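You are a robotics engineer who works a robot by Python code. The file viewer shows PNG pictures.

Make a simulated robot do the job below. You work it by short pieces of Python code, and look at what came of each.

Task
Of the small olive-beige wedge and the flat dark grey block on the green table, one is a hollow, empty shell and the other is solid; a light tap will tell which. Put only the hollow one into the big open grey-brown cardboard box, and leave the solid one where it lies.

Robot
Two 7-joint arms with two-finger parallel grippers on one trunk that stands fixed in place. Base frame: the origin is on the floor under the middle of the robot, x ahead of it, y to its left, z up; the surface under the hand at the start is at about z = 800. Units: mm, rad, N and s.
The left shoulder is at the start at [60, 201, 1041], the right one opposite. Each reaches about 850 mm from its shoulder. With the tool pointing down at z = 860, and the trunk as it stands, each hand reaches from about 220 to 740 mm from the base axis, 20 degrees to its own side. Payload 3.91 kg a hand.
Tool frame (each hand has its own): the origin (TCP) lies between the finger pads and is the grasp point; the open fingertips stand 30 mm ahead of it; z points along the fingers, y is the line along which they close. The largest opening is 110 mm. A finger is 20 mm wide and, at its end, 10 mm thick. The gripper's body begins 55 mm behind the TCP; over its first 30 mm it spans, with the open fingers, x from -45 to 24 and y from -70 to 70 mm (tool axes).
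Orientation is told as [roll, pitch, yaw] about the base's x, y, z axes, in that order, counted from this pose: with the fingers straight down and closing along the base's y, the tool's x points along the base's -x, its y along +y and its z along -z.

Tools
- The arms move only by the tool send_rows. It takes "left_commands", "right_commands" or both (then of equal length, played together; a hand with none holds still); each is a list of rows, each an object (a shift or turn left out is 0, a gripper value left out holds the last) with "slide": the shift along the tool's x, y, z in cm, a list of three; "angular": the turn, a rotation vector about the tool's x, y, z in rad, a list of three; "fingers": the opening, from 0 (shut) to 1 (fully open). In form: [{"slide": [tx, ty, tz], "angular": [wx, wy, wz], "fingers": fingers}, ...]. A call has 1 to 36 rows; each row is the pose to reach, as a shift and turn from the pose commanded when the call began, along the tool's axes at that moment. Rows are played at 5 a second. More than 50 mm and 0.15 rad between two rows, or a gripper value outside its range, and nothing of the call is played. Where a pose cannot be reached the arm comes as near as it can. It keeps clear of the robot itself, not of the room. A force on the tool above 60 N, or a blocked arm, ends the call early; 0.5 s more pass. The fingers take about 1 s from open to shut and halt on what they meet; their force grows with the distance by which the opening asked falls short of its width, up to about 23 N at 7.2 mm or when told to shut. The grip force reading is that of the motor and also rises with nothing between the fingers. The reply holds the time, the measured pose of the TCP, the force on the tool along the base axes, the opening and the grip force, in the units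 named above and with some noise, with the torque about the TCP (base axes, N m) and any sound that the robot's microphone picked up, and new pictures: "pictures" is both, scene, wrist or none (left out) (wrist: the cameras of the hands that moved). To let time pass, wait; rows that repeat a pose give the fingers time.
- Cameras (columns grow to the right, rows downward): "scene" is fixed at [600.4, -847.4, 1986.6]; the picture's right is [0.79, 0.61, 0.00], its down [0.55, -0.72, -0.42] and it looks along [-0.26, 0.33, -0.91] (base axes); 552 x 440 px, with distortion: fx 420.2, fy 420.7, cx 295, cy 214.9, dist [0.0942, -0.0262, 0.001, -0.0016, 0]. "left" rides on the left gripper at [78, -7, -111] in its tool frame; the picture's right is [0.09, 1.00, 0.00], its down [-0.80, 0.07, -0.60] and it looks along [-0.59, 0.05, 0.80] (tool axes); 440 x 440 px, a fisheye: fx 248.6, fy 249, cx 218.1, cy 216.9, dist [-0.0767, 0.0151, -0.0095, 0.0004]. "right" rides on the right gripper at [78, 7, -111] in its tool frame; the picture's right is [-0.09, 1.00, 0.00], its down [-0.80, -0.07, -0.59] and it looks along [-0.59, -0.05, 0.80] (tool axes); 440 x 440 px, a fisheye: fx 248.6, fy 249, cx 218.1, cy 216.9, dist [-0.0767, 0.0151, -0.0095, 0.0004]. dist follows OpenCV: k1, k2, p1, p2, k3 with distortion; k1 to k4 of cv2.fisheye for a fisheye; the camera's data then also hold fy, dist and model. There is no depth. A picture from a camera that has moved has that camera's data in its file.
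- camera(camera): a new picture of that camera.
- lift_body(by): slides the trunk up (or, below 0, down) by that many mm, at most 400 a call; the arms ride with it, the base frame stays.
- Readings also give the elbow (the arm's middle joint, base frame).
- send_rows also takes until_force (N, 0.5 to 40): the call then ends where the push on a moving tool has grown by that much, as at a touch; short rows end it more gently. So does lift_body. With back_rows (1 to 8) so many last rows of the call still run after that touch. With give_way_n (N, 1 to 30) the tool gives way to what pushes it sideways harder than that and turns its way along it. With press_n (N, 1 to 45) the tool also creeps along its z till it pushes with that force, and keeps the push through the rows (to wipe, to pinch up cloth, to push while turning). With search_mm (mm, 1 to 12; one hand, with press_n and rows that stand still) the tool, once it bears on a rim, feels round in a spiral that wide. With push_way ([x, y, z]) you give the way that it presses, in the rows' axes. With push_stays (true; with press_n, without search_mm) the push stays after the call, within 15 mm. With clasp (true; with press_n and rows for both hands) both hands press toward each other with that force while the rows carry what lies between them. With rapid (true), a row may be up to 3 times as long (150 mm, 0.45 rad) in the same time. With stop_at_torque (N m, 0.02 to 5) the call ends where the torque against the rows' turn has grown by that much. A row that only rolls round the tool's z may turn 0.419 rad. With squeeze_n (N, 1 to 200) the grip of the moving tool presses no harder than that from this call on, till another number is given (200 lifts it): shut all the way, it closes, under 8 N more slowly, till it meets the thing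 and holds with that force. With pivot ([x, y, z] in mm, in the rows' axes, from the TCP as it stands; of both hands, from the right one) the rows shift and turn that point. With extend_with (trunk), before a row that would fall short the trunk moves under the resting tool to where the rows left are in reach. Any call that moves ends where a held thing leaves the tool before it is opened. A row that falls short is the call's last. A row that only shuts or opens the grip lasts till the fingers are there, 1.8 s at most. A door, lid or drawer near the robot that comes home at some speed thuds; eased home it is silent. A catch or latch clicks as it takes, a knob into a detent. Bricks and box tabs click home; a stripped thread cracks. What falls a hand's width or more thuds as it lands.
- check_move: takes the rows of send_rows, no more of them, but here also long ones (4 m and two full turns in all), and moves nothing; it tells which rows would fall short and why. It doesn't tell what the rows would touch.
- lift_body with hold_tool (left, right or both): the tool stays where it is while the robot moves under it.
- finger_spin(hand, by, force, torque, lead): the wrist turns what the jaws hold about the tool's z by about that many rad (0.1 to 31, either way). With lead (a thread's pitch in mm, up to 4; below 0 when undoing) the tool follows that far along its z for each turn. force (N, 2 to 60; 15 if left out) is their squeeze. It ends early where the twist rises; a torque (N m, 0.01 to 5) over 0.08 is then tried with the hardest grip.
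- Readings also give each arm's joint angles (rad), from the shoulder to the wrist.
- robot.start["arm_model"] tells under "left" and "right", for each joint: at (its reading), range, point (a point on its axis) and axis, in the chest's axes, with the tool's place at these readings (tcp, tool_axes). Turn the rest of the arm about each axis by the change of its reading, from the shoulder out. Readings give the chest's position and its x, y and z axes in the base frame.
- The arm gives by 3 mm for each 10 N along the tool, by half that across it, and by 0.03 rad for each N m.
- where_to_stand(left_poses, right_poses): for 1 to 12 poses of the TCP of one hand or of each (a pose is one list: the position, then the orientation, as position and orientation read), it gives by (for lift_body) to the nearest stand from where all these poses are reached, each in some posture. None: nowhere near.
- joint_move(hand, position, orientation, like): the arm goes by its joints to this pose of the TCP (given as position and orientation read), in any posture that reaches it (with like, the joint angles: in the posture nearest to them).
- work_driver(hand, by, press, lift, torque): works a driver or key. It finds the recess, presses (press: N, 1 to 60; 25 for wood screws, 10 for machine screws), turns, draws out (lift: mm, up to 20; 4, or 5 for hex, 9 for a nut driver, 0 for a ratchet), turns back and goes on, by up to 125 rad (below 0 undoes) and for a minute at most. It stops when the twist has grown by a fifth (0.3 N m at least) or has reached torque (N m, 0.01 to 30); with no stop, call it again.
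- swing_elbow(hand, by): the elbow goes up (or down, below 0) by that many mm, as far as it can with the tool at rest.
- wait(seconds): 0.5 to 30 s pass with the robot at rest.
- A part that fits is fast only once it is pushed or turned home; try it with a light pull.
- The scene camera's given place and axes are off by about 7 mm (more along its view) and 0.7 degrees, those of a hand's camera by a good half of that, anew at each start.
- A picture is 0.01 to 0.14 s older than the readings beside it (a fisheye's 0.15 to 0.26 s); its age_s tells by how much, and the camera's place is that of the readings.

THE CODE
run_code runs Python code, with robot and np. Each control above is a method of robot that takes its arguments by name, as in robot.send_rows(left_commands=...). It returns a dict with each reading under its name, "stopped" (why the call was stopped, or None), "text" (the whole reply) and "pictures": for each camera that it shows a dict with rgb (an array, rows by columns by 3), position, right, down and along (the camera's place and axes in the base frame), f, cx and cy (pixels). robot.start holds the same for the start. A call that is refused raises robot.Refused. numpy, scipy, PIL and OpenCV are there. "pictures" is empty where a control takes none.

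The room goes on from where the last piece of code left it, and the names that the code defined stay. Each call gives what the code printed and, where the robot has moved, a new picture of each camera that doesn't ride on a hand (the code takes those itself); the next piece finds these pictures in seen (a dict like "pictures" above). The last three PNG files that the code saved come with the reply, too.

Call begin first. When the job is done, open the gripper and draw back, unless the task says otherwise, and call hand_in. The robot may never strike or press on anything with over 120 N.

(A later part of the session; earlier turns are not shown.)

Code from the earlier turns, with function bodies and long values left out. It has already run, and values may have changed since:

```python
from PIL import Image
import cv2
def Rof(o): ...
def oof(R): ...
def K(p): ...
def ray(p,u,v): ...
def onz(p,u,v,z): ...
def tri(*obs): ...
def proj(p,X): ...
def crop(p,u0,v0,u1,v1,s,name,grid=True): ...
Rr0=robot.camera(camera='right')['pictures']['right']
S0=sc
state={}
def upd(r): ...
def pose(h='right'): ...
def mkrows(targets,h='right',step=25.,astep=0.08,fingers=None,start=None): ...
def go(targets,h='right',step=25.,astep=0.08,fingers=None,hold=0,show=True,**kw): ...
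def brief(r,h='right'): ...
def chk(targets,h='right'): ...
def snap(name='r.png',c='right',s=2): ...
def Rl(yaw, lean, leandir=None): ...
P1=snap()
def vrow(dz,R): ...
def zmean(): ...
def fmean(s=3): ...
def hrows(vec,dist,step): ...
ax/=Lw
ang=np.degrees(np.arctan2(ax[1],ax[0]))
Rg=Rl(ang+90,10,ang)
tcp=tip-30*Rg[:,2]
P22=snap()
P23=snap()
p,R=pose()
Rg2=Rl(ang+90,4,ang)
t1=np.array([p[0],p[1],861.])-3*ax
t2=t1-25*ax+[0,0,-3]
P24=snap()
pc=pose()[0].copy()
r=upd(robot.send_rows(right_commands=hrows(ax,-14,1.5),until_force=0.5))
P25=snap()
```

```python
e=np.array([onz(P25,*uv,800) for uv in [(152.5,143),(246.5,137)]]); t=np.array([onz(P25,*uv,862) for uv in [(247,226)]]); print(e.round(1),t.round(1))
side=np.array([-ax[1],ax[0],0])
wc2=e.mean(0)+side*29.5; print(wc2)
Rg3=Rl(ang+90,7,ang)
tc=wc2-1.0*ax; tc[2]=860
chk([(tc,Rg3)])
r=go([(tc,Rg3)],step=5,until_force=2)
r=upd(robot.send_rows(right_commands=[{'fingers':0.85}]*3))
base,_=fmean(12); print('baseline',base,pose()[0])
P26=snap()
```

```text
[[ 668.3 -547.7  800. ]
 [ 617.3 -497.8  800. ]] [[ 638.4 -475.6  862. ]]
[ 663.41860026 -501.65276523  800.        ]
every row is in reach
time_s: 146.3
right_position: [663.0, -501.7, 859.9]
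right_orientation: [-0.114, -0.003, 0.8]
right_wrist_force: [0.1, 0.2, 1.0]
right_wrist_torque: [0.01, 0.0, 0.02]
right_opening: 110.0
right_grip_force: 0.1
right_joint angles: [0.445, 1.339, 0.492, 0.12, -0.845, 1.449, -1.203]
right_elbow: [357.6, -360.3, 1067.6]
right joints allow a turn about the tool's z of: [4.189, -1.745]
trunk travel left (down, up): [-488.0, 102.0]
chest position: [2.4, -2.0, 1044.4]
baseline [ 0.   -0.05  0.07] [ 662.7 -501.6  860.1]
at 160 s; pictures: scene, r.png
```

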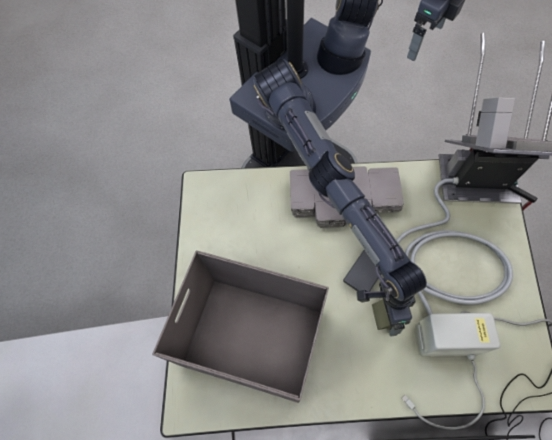

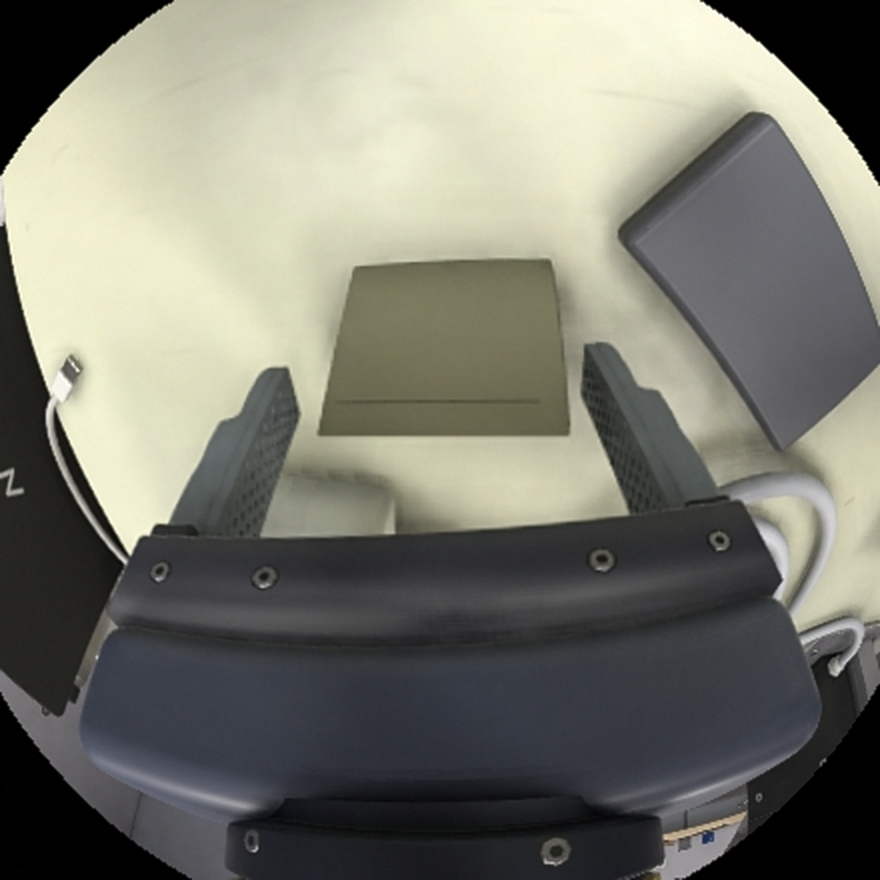

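```python
r=upd(robot.send_rows(right_commands=[{'fingers':0}]*4,squeeze_n=8)); brief(r)
P27=snap('a.png')
p,R=pose()
r=go([(p+[0,0,20]-8*ax,R)],step=5,hold=2)
f,_=fmean(15); print('held',f,'minus baseline',f-base,state['right_opening'])
P28=snap()
```

```text
time_s: 163.0
right_position: [662.7, -501.3, 860.4]
right_orientation: [-0.115, 0.002, 0.798]
right_wrist_force: [-0.2, -0.3, 0.4]
right_mean force: [-0.21, -0.11, 0.44]
right_wrist_torque: [-0.02, 0.01, 0.01]
right_opening: 71.8
right_grip_force: 6.6
right_joint angles: [0.445, 1.335, 0.489, 0.127, -0.845, 1.449, -1.197]
right_elbow: [356.2, -361.2, 1067.6]
right joints allow a turn about the tool's z of: [4.189, -1.745]
trunk travel left (down, up): [-488.0, 102.0]
chest position: [2.5, -1.9, 1044.4]
time_s: 164.4
right_position: [656.7, -496.7, 879.5]
right_orientation: [-0.117, 0.002, 0.796]
right_wrist_force: [-0.4, 0.4, -0.8]
right_mean force: [-0.1, 0.22, -0.12]
right_wrist_torque: [-0.02, 0.0, -0.02]
right_opening: 71.8
right_grip_force: 5.9
right_joint angles: [0.476, 1.222, 0.485, 0.33, -0.84, 1.407, -1.117]
right_elbow: [342.1, -379.8, 1103.9]
right joints allow a turn about the tool's z of: [4.189, -1.92]
trunk travel left (down, up): [-488.0, 102.0]
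chest position: [2.4, -2.0, 1044.4]
held [-0.02  0.04 -0.11] minus baseline [-0.02  0.09 -0.18] 71.8
at 179 s; pictures: scene, a.png, r.png
```

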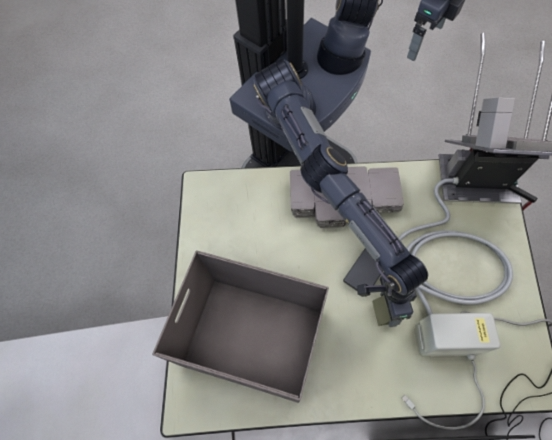

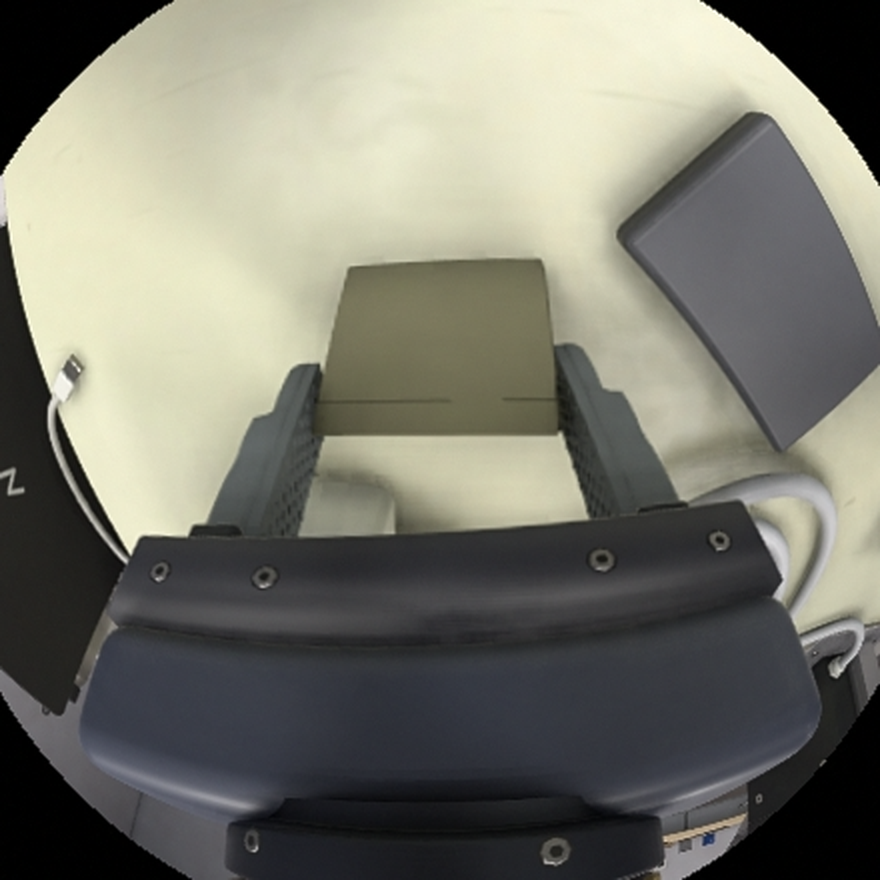

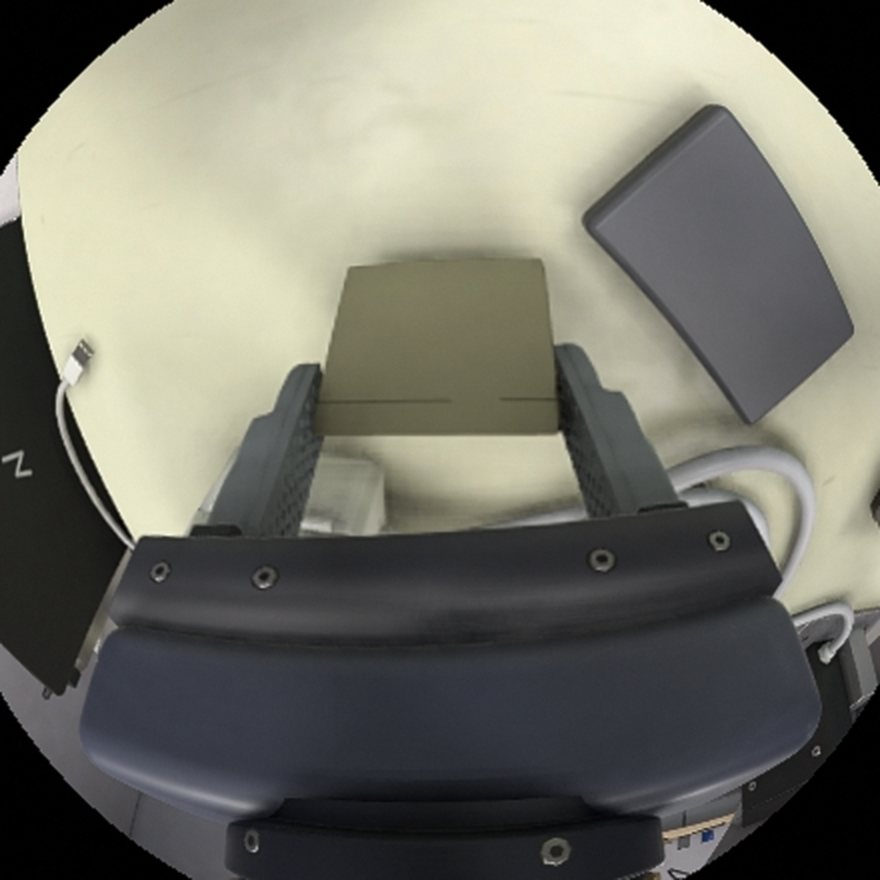

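```python
Rv=Rl(46,0)
T=[([645,-487,930],Rl(ang+90,7,ang)),([560,-420,1000],Rv),([520,-400,1060],Rv)]
chk(T)
r=go(T,step=20,hold=1,show=False)
r=upd(robot.lift_body(by=100)); brief(r)
P29=snap()
```

```text
every row is in reach
time_s: 184.6
right_position: [521.7, -398.2, 1158.9]
right_orientation: [-0.005, -0.001, 0.8]
right_wrist_force: [0.1, 0.3, 0.5]
right_wrist_torque: [-0.03, -0.01, -0.01]
right_opening: 71.8
right_grip_force: 6.8
right_joint angles: [0.592, 0.545, 0.618, 1.159, -0.658, 1.511, -0.812]
right_elbow: [203.0, -391.5, 1381.6]
trunk travel left (down, up): [-588.0, 2.0]
chest position: [3.1, -1.7, 1142.7]
at 185 s; pictures: scene, r.png
```

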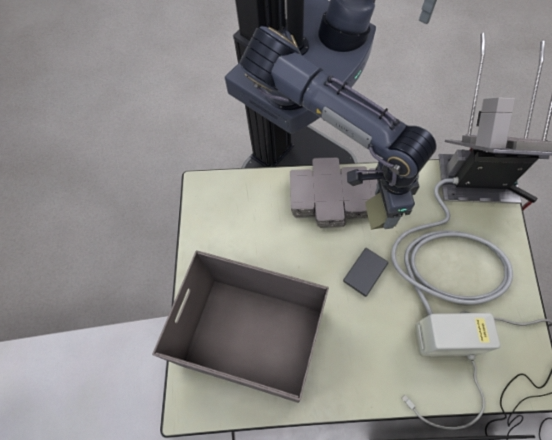

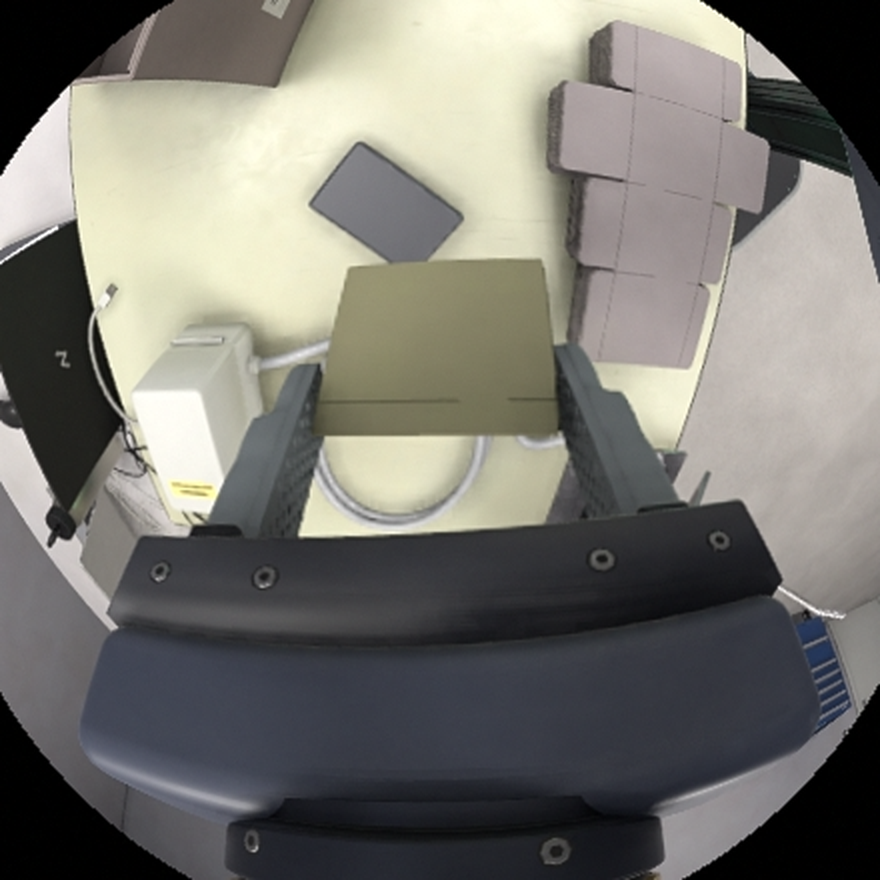

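```python
T1=[([380,-600,1175],Rl(80,0))]
T2=[([315,-725,1165],Rl(108,0))]
chk(T1+T2)
r=go(T1,step=20,hold=2,show=False); P30=snap('a.png')
r=go(T2,step=20,hold=2); P31=snap('b.png')
```

```text
every row is in reach
time_s: 190.5
right_position: [313.6, -726.6, 1166.3]
right_orientation: [-0.001, 0.006, 1.884]
right_wrist_force: [-0.4, -0.4, 0.2]
right_mean force: [-0.13, 0.01, -0.01]
right_wrist_torque: [0.02, 0.0, -0.04]
right_opening: 71.8
right_grip_force: 7.0
right_joint angles: [1.243, 0.658, 0.677, 0.571, -0.661, 1.71, -2.812]
right_elbow: [125.4, -477.8, 1328.7]
right joints allow a turn about the tool's z of: [5.934, -0.175]
trunk travel left (down, up): [-588.0, 2.0]
chest position: [0.3, -2.8, 1143.4]
at 191 s; pictures: scene, a.png, b.png
```

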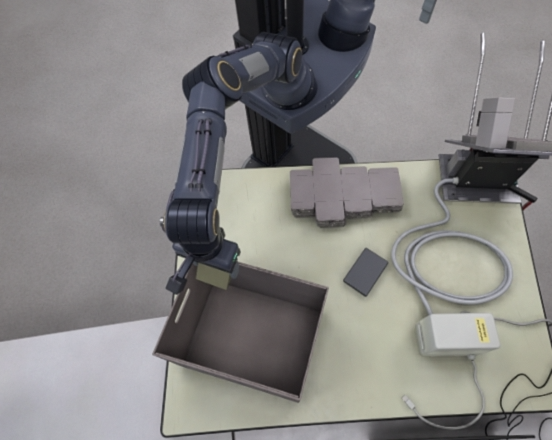

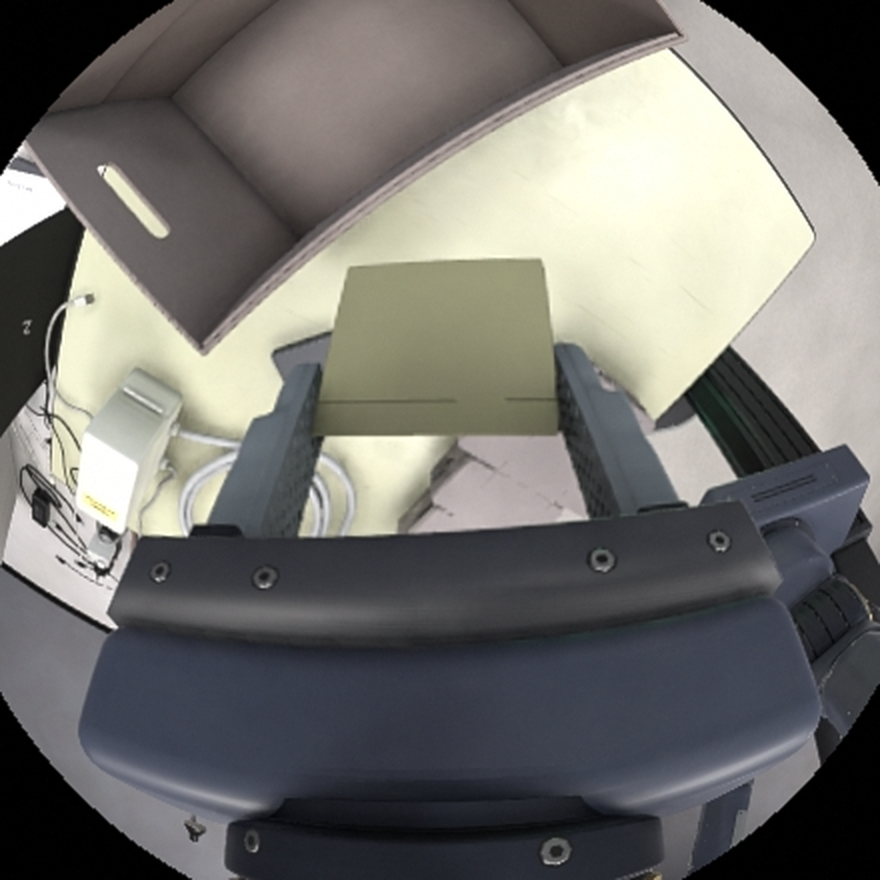

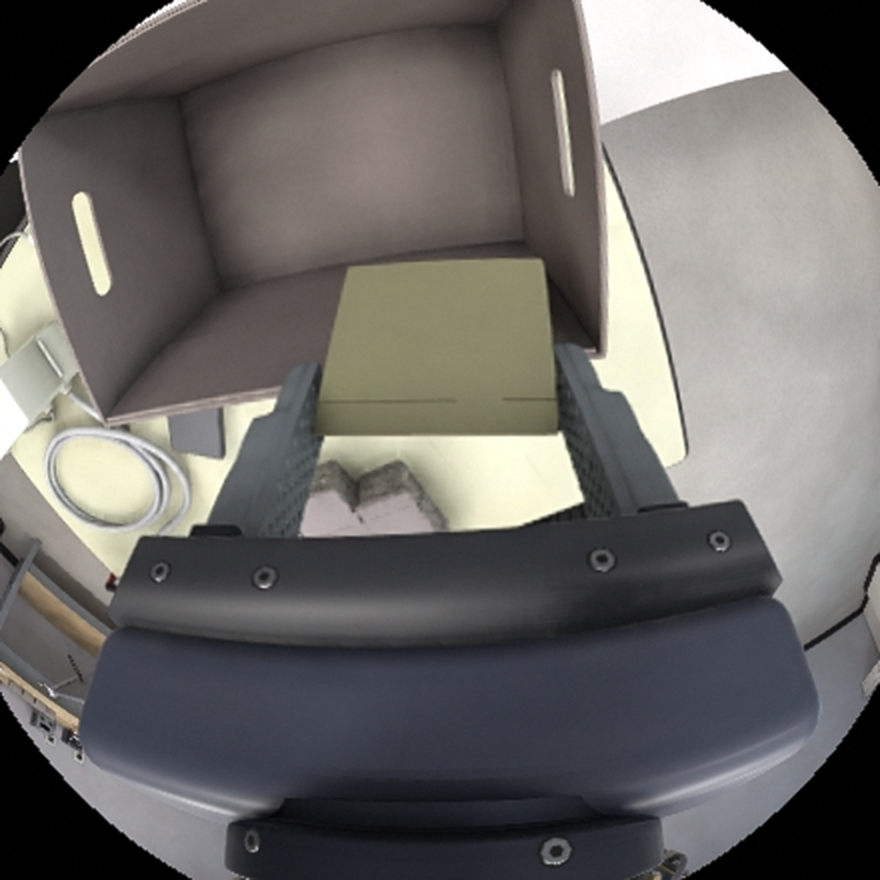

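```python
print('near right outer',tri((P30,101,178),(P31,52,212.5)),tri((P30,101,178),(P31,52,212.5),(P1,17,283)))
print('near left outer',tri((P30,344,20),(P31,303,179.5)),tri((P30,344,20),(P31,303,179.5),(Rr0,32,141)))
print('far right',tri((P30,10,70),(P31,8,75)))
print('floor',[onz(P31,*uv,804).round() for uv in [(111,146),(262,121),(249,12),(90,48)]], tri((P30,87,48),(P31,90,48)))
print([onz(S0,*uv,1050).round() for uv in [(197,251),(328,288),(299,401),(153,353)]])
crop(seen['scene'],150,40,300,310,4,'a.png')
```

```text
near right outer (array([ 523.6, -595.2, 1046.8]), [0.1, 0.1]) (array([ 517.5, -599.4, 1053.4]), [2.1, 1.8, 1.8])
near left outer (array([ 214.9, -710.8, 1047. ]), [0.3, 0.3]) (array([ 218.2, -711.6, 1052.5]), [1.6, 1.7, 1.0])
far right (array([ 594.4, -798.1, 1054.6]), [0.3, 0.3])
floor [array([ 522., -600.,  804.]), array([ 223., -712.,  804.]), array([ 303., -932.,  804.]), array([ 602., -821.,  804.])] (array([ 601.8, -821.2,  801.4]), [1.4, 1.4])
[array([ 210., -716., 1050.]), array([ 506., -601., 1050.]), array([ 593., -824., 1050.]), array([ 294., -936., 1050.])]
at 191 s; pictures: a.png
```

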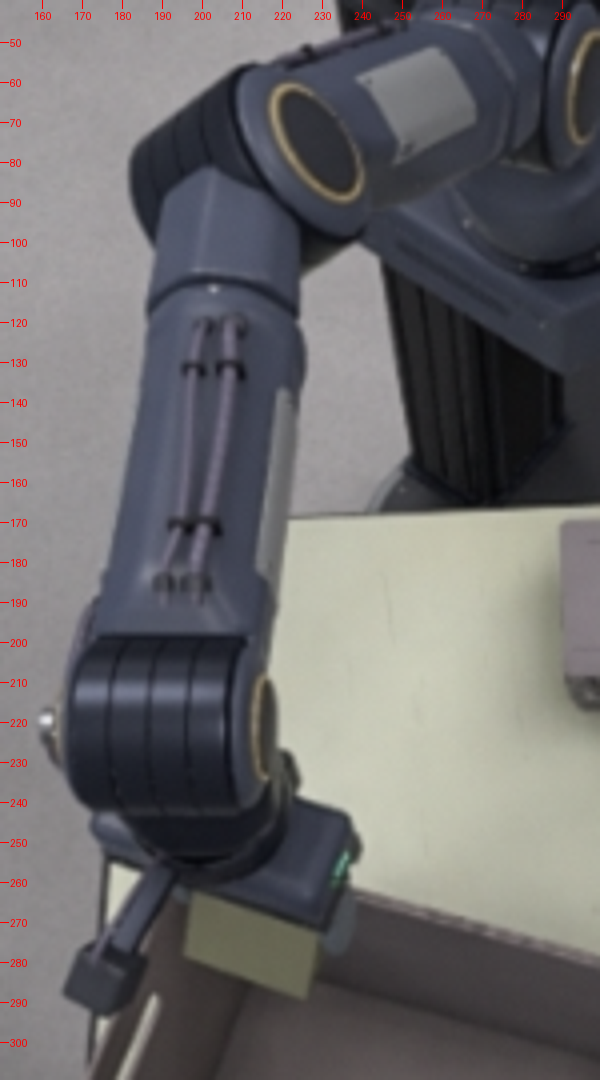

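```python
NL=np.array([216,-711,1051.]);NR=np.array([520,-598,1051.]); ul=(NR-NL)/np.linalg.norm(NR-NL); un=np.array([ul[1],-ul[0],0])
def clear():
    p,R=pose(); w=p-205*R[:,2]; e=np.array(state['right_elbow'])
    ds=[]
    for t in np.linspace(0,1,60):
        q=w+(e-w)*t-NL; ds.append(np.hypot(q@un,q[2]))
    return dict(axis_to_rim=round(min(ds),1),s=round((p-NL)@un,1),l=round((p-NL)@ul,1),z=p[2],elbow=e)
spot=NL+100*ul+78*un
Rp=Rl(108,0)
T=[([spot[0],spot[1],1125],Rp),([spot[0],spot[1],865],Rp)]
chk(T)
r=go(T[:1],step=12,hold=2); print(clear())
r=upd(robot.swing_elbow(hand='right',by=60)); brief(r); print(clear())
P32=snap()
```

```text
every row is in reach
time_s: 192.3
right_position: [337.7, -749.4, 1124.3]
right_orientation: [-0.001, 0.002, 1.885]
right_wrist_force: [0.4, -0.3, -0.7]
right_mean force: [0.51, -0.18, 0.11]
right_wrist_torque: [0.01, 0.01, 0.01]
right_opening: 71.8
right_grip_force: 6.7
right_joint angles: [1.145, 0.819, 0.632, 0.37, -0.712, 1.723, -2.855]
right_elbow: [164.3, -491.1, 1286.9]
right joints allow a turn about the tool's z of: [5.934, -0.175]
trunk travel left (down, up): [-588.0, 2.0]
chest position: [1.7, -2.7, 1143.0]
{'axis_to_rim': np.float64(264.8), 's': np.float64(78.4), 'l': np.float64(100.7), 'z': np.float64(1124.3), 'elbow': array([ 164.3, -491.1, 1286.9])}
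time_s: 193.0
right_position: [338.6, -749.4, 1125.4]
right_orientation: [-0.001, 0.002, 1.885]
right_wrist_force: [0.2, -0.2, -0.6]
right_wrist_torque: [0.01, 0.03, -0.05]
right_opening: 71.8
right_grip_force: 6.8
right_joint angles: [1.112, 0.808, 0.48, 0.351, -0.586, 1.719, -2.882]
right_elbow: [166.8, -488.0, 1283.5]
right hand out of reach, approached as far as the arm can: row 1
trunk travel left (down, up): [-588.0, 2.0]
chest position: [1.6, -3.3, 1142.0]
{'axis_to_rim': np.float64(264.2), 's': np.float64(78.7), 'l': np.float64(101.5), 'z': np.float64(1125.4), 'elbow': array([ 166.8, -488. , 1283.5])}
at 193 s; pictures: scene, r.png
```

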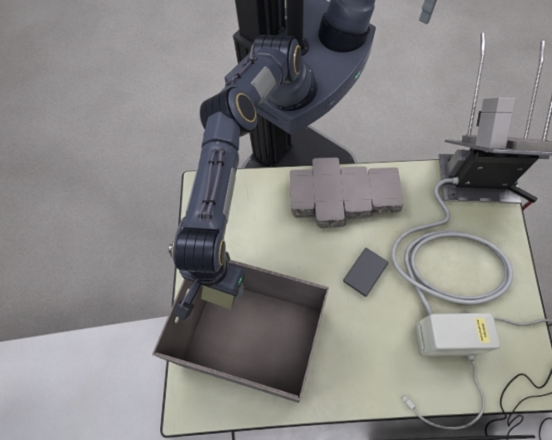

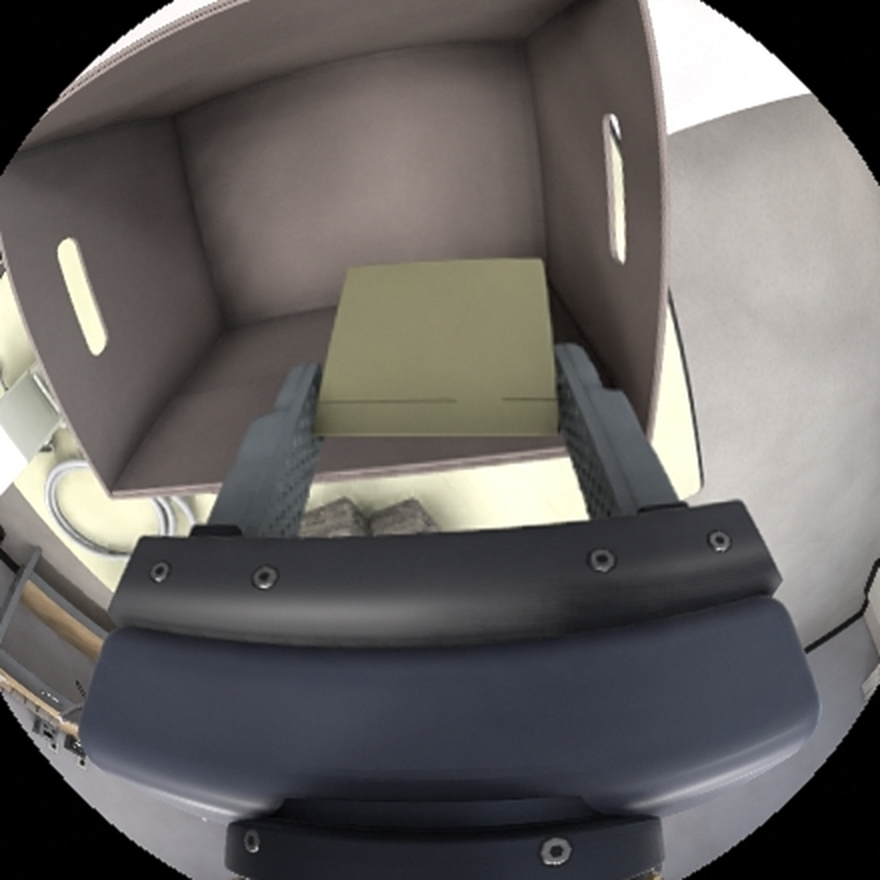

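```python
r=go([([spot[0],spot[1],1030],Rp)],step=8,until_force=3,show=False); print(r['stopped'],clear())
if r['stopped'] is None:
    r=go([([spot[0],spot[1],930],Rp)],step=8,until_force=3); print(clear())
P33=snap()
S=robot.camera(camera='scene')['pictures']['scene']; crop(S,140,150,340,410,4,'a.png')
```

```text
None {'axis_to_rim': np.float64(191.5), 's': np.float64(77.9), 'l': np.float64(100.0), 'z': np.float64(1028.0), 'elbow': array([ 151.8, -498.3, 1277.7])}
time_s: 201.7
right_position: [335.3, -748.5, 930.6]
right_orientation: [0.001, -0.001, 1.883]
right_wrist_force: [-0.1, -0.4, -0.4]
right_wrist_torque: [0.01, 0.02, -0.01]
right_opening: 71.8
right_grip_force: 7.1
right_joint angles: [1.23, 0.956, 0.445, 0.702, -0.572, 1.255, -2.796]
right_elbow: [151.3, -512.6, 1233.4]
right joints allow a turn about the tool's z of: [6.109, -0.175]
trunk travel left (down, up): [-588.0, 2.0]
chest position: [1.3, -3.4, 1142.1]
{'axis_to_rim': np.float64(105.0), 's': np.float64(76.7), 'l': np.float64(98.8), 'z': np.float64(930.6), 'elbow': array([ 151.3, -512.6, 1233.4])}
at 202 s; pictures: scene, r.png, a.png
```

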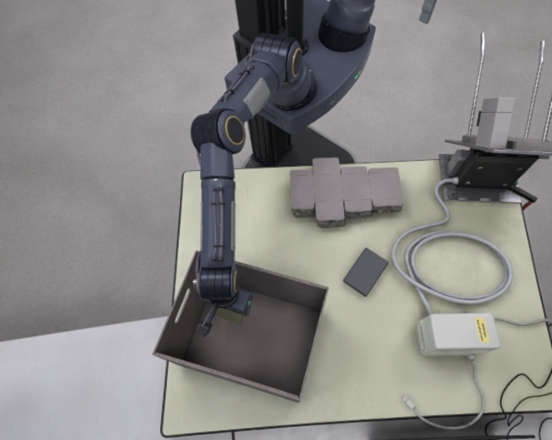

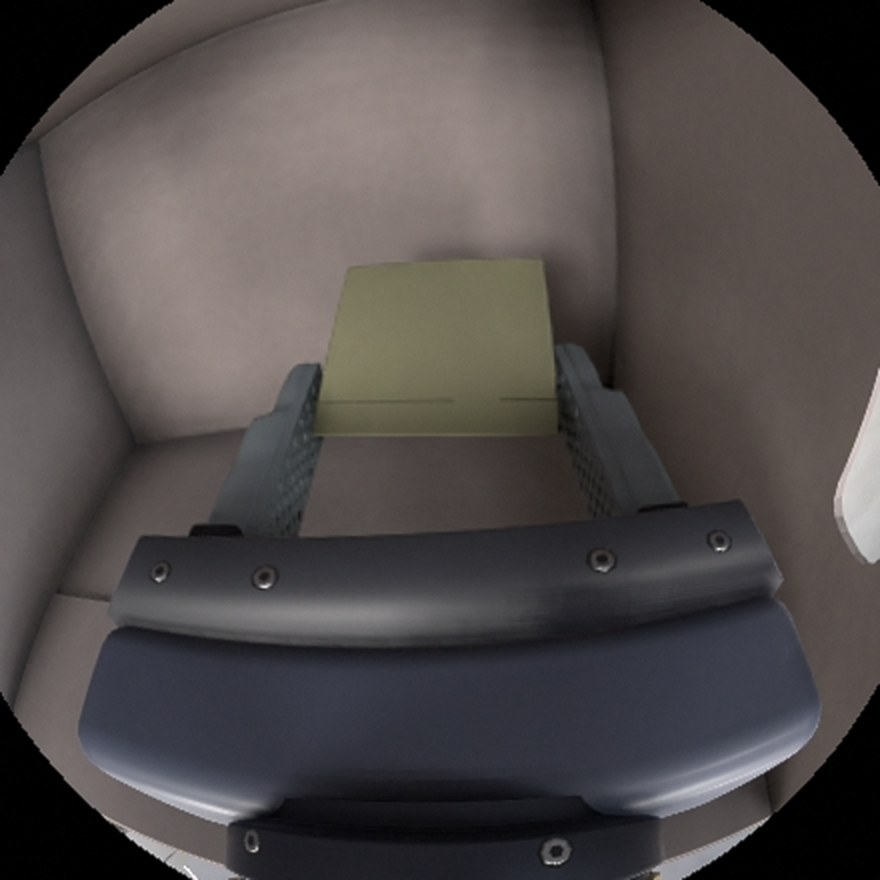

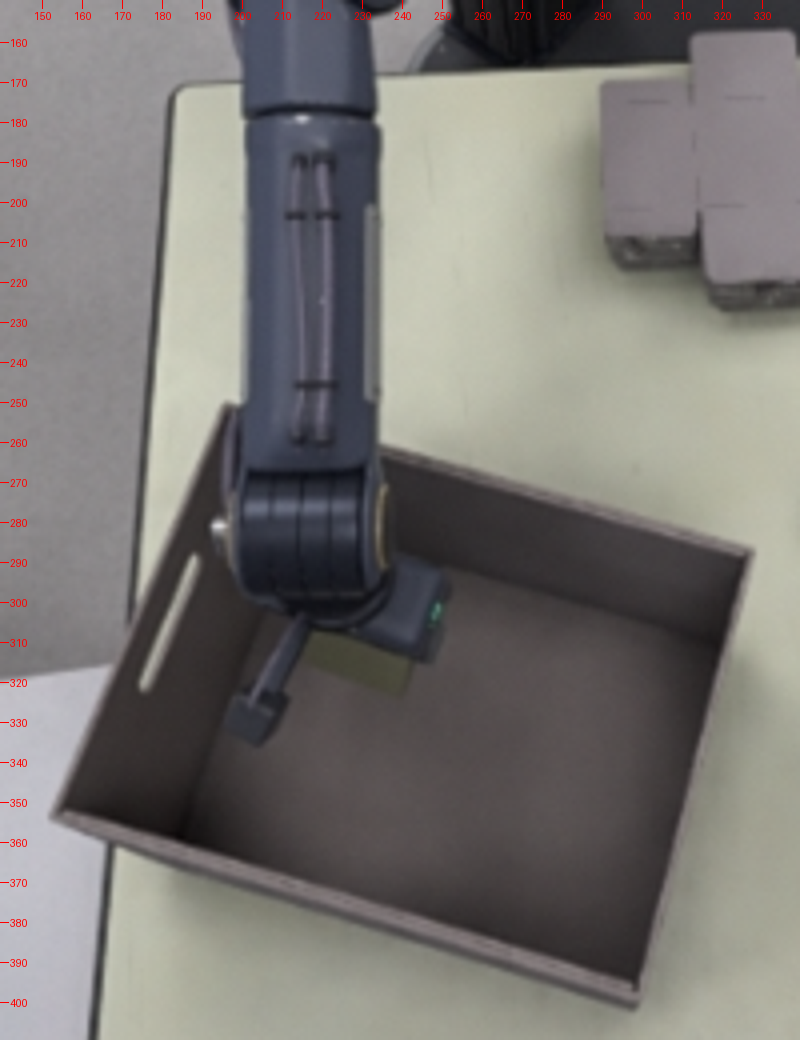

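```python
r=go([([spot[0],spot[1],885],Rp)],step=6,until_force=2,show=False); print(r['stopped'],clear())
if r['stopped'] is None:
    r=go([([spot[0],spot[1],864],Rp)],step=2,until_force=1.2); print(clear())
print(fmean(1.5))
P34=snap()
```

```text
None {'axis_to_rim': np.float64(66.5), 's': np.float64(77.6), 'l': np.float64(100.3), 'z': np.float64(886.0), 'elbow': array([ 161. , -516.5, 1204.3])}
time_s: 206.7
right_position: [336.6, -749.0, 867.5]
right_orientation: [0.001, -0.003, 1.885]
right_wrist_force: [-0.8, 0.0, 0.2]
right_wrist_torque: [-0.02, 0.02, -0.02]
right_opening: 71.6
right_grip_force: 6.1
right_joint angles: [1.223, 1.08, 0.422, 0.648, -0.585, 1.176, -2.805]
right_elbow: [160.2, -521.0, 1195.1]
right joints allow a turn about the tool's z of: [6.109, -0.175]
trunk travel left (down, up): [-585.0, 5.0]
chest position: [1.4, -3.5, 1142.0]
stopped in row 11 (right hand): the force on the tool changed by as much as was asked; the commanded pose now lies on the row's line, as far along as the tool got
{'axis_to_rim': np.float64(51.5), 's': np.float64(77.6), 'l': np.float64(99.8), 'z': np.float64(867.5), 'elbow': array([ 160.2, -521. , 1195.1])}
(array([ 0.22, -0.06, -0.21]), array([ 336.4, -749.1,  867.6]))
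at 208 s; pictures: scene, r.png
```

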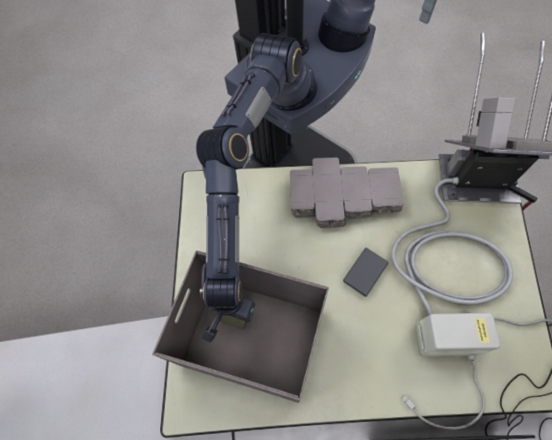

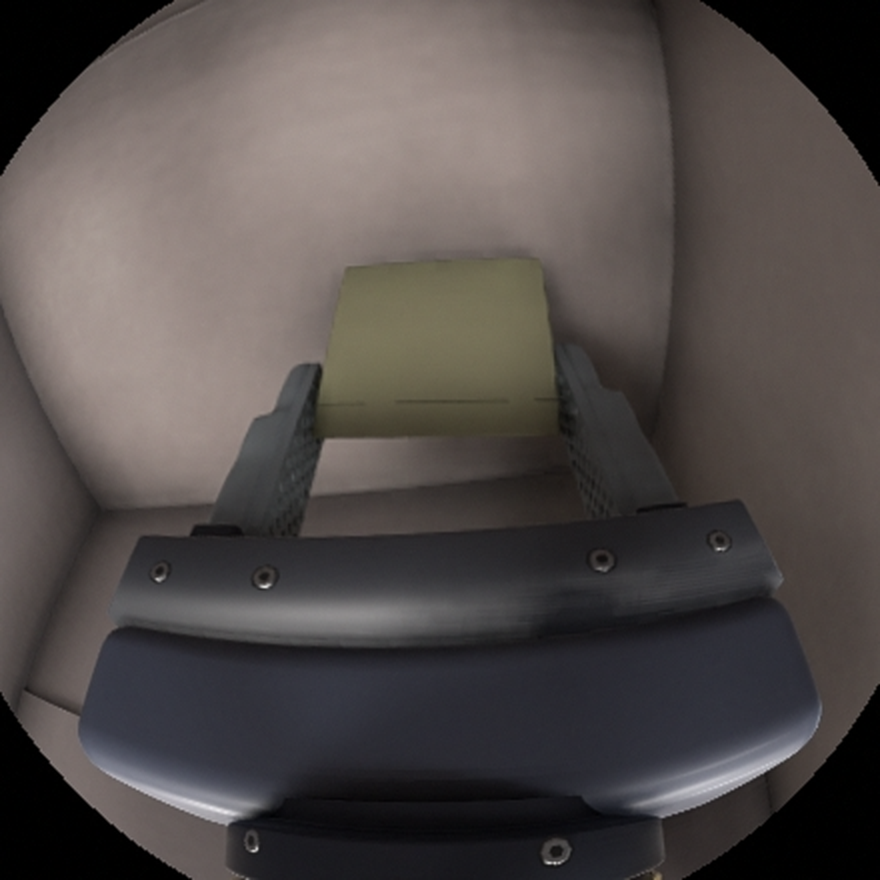

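```python
r=upd(robot.send_rows(right_commands=[{'fingers':f} for f in (0.7,0.76,0.84,0.92,0.92,0.92)])); brief(r)
P35=snap('a.png')
r=go([([spot[0],spot[1],930],Rp)],step=8,until_force=3,show=False); print(r['stopped'],clear())
if r['stopped'] is None:
    r=go([([spot[0],spot[1],1120],Rp)],step=12,until_force=4); print(clear())
P36=snap()
```

```text
time_s: 210.4
right_position: [335.3, -749.7, 868.1]
right_orientation: [0.001, 0.0, 1.885]
right_wrist_force: [0.4, 0.3, 0.7]
right_mean force: [0.07, 0.02, -0.29]
right_wrist_torque: [0.0, -0.03, 0.0]
right_opening: 101.3
right_grip_force: 0.1
right_joint angles: [1.225, 1.075, 0.421, 0.66, -0.585, 1.169, -2.801]
right_elbow: [160.1, -522.5, 1197.3]
right joints allow a turn about the tool's z of: [6.109, -0.175]
trunk travel left (down, up): [-585.0, 5.0]
chest position: [1.3, -3.4, 1142.1]
None {'axis_to_rim': np.float64(106.5), 's': np.float64(80.3), 'l': np.float64(100.9), 'z': np.float64(931.0), 'elbow': array([ 156.1, -514. , 1234.2])}
time_s: 221.4
right_position: [335.4, -747.8, 1118.1]
right_orientation: [-0.002, -0.001, 1.89]
right_wrist_force: [0.2, -1.1, -0.2]
right_wrist_torque: [0.0, 0.03, 0.01]
right_opening: 101.3
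right_grip_force: 0.0
right_joint angles: [1.121, 0.791, 0.426, 0.405, -0.527, 1.682, -2.885]
right_elbow: [167.5, -487.0, 1289.9]
right joints allow a turn about the tool's z of: [5.934, -0.175]
trunk travel left (down, up): [-585.0, 5.0]
chest position: [1.3, -3.3, 1142.1]
{'axis_to_rim': np.float64(262.2), 's': np.float64(76.1), 'l': np.float64(99.1), 'z': np.float64(1118.1), 'elbow': array([ 167.5, -487. , 1289.9])}
at 221 s; pictures: scene, a.png, r.png
```

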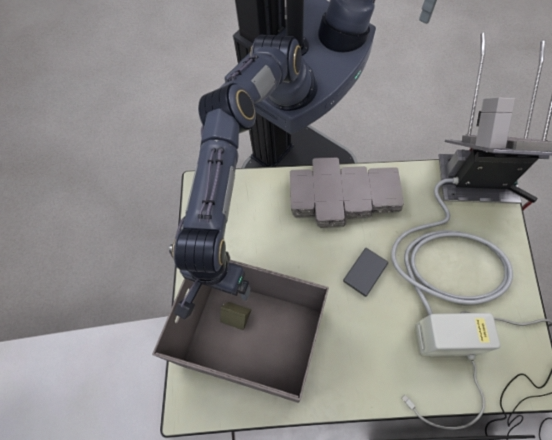

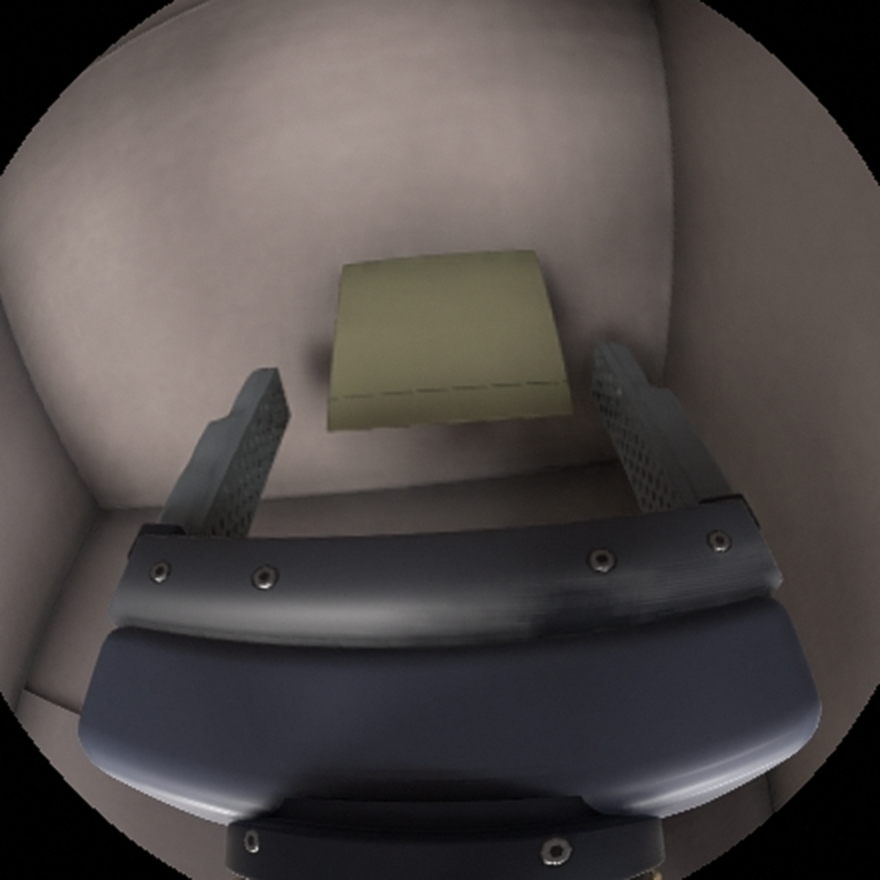

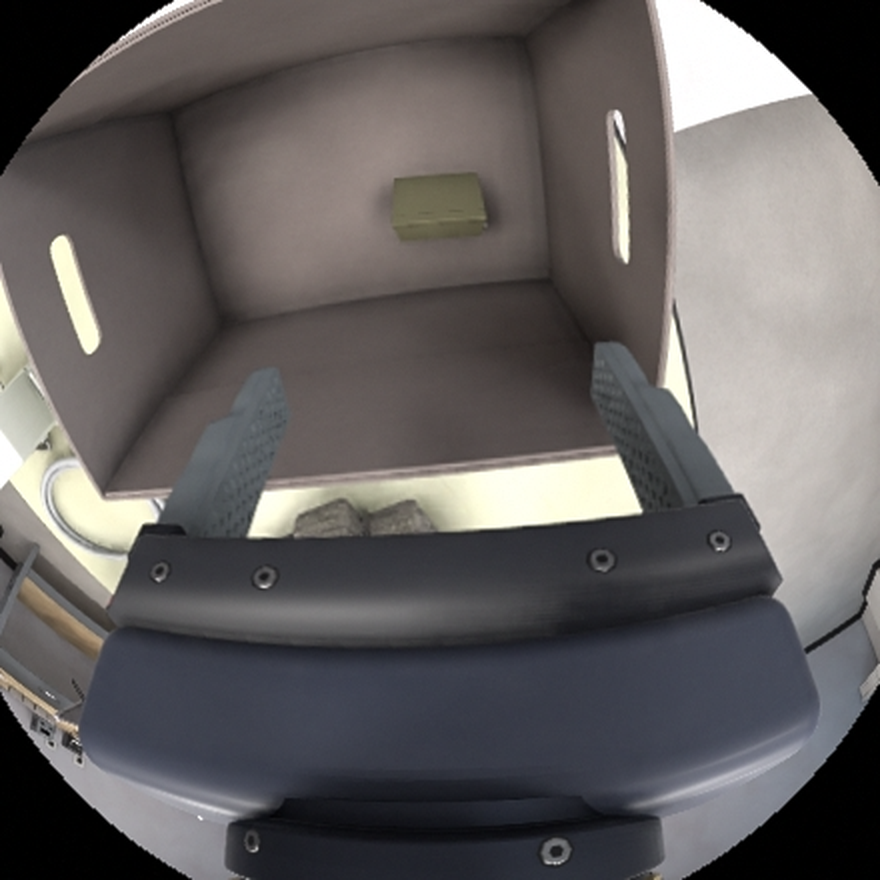

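```python
T=[([315,-690,1175],Rl(100,0)),([300,-430,1280],Rl(20,0))]
chk(T)
r=go(T,step=22,fingers=1,hold=1)
upd(robot.wait(seconds=1))
S=robot.camera(camera='scene')['pictures']['scene']
both=np.hstack([S0['rgb'][150:440,140:552],S['rgb'][150:440,140:552]])
Image.fromarray(both).resize((both.shape[1]*2,both.shape[0]*2),Image.LANCZOS).save('a.png')
def blk(p):
    g=p['rgb'][240:297,335:392].astype(float).mean(2); m=g<115
    n,lab,st,ce=cv2.connectedComponentsWithStats(m.astype(np.uint8)); i=1+np.argmax(st[1:,4])
    ys,xs=np.nonzero(lab==i); pts=np.array([onz(p,x+335,y+240,818)[:2] for x,y in zip(xs,ys)])
    w,v=np.linalg.eigh(np.cov(pts.T)); return pts.mean(0).round(1),round(np.degrees(np.arctan2(v[1,1],v[0,1]))%180,1)
print(blk(S0),blk(S))
```

```text
every row is in reach
time_s: 226.4
right_position: [301.7, -429.0, 1282.3]
right_orientation: [-0.003, 0.0, 0.346]
right_wrist_force: [0.3, -1.0, -0.2]
right_wrist_torque: [-0.03, -0.02, 0.03]
right_opening: 109.9
right_grip_force: 0.2
right_joint angles: [1.056, -0.175, 0.55, 1.492, -0.216, 1.62, -0.883]
right_elbow: [31.9, -270.2, 1471.8]
right joints allow a turn about the tool's z of: [4.538, -2.094]
trunk travel left (down, up): [-585.0, 5.0]
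chest position: [1.4, -1.3, 1140.8]
(array([ 536.5, -437.6]), np.float64(92.5)) (array([ 541.7, -434.3]), np.float64(86.3))
at 227 s; pictures: scene, a.png
```

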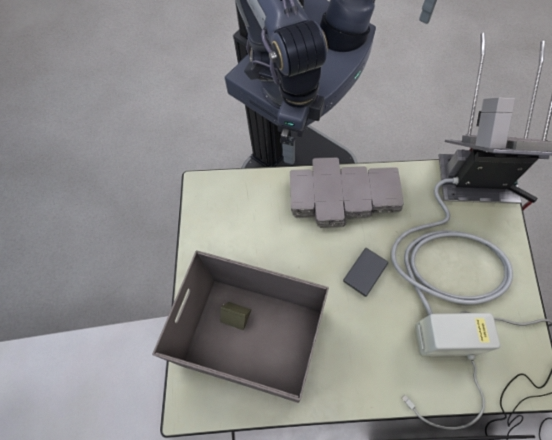

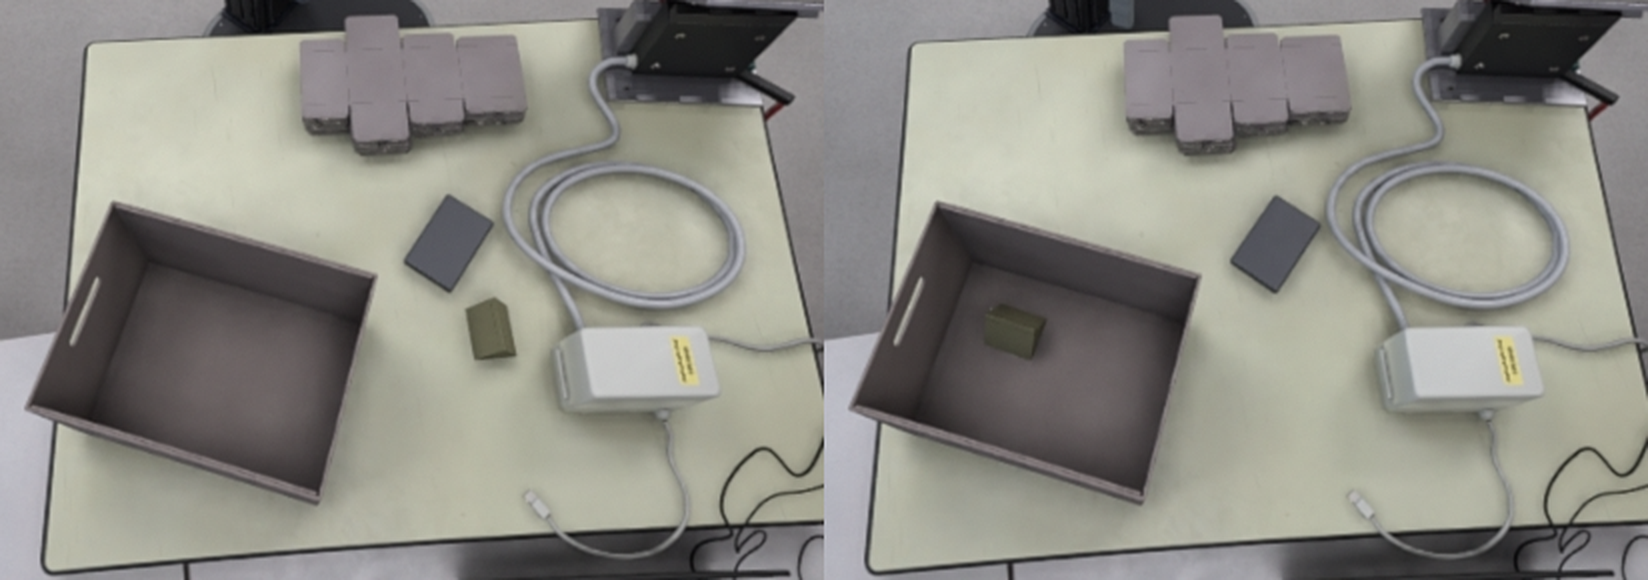

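Request:
hand_in()

```text
Handed in.
```

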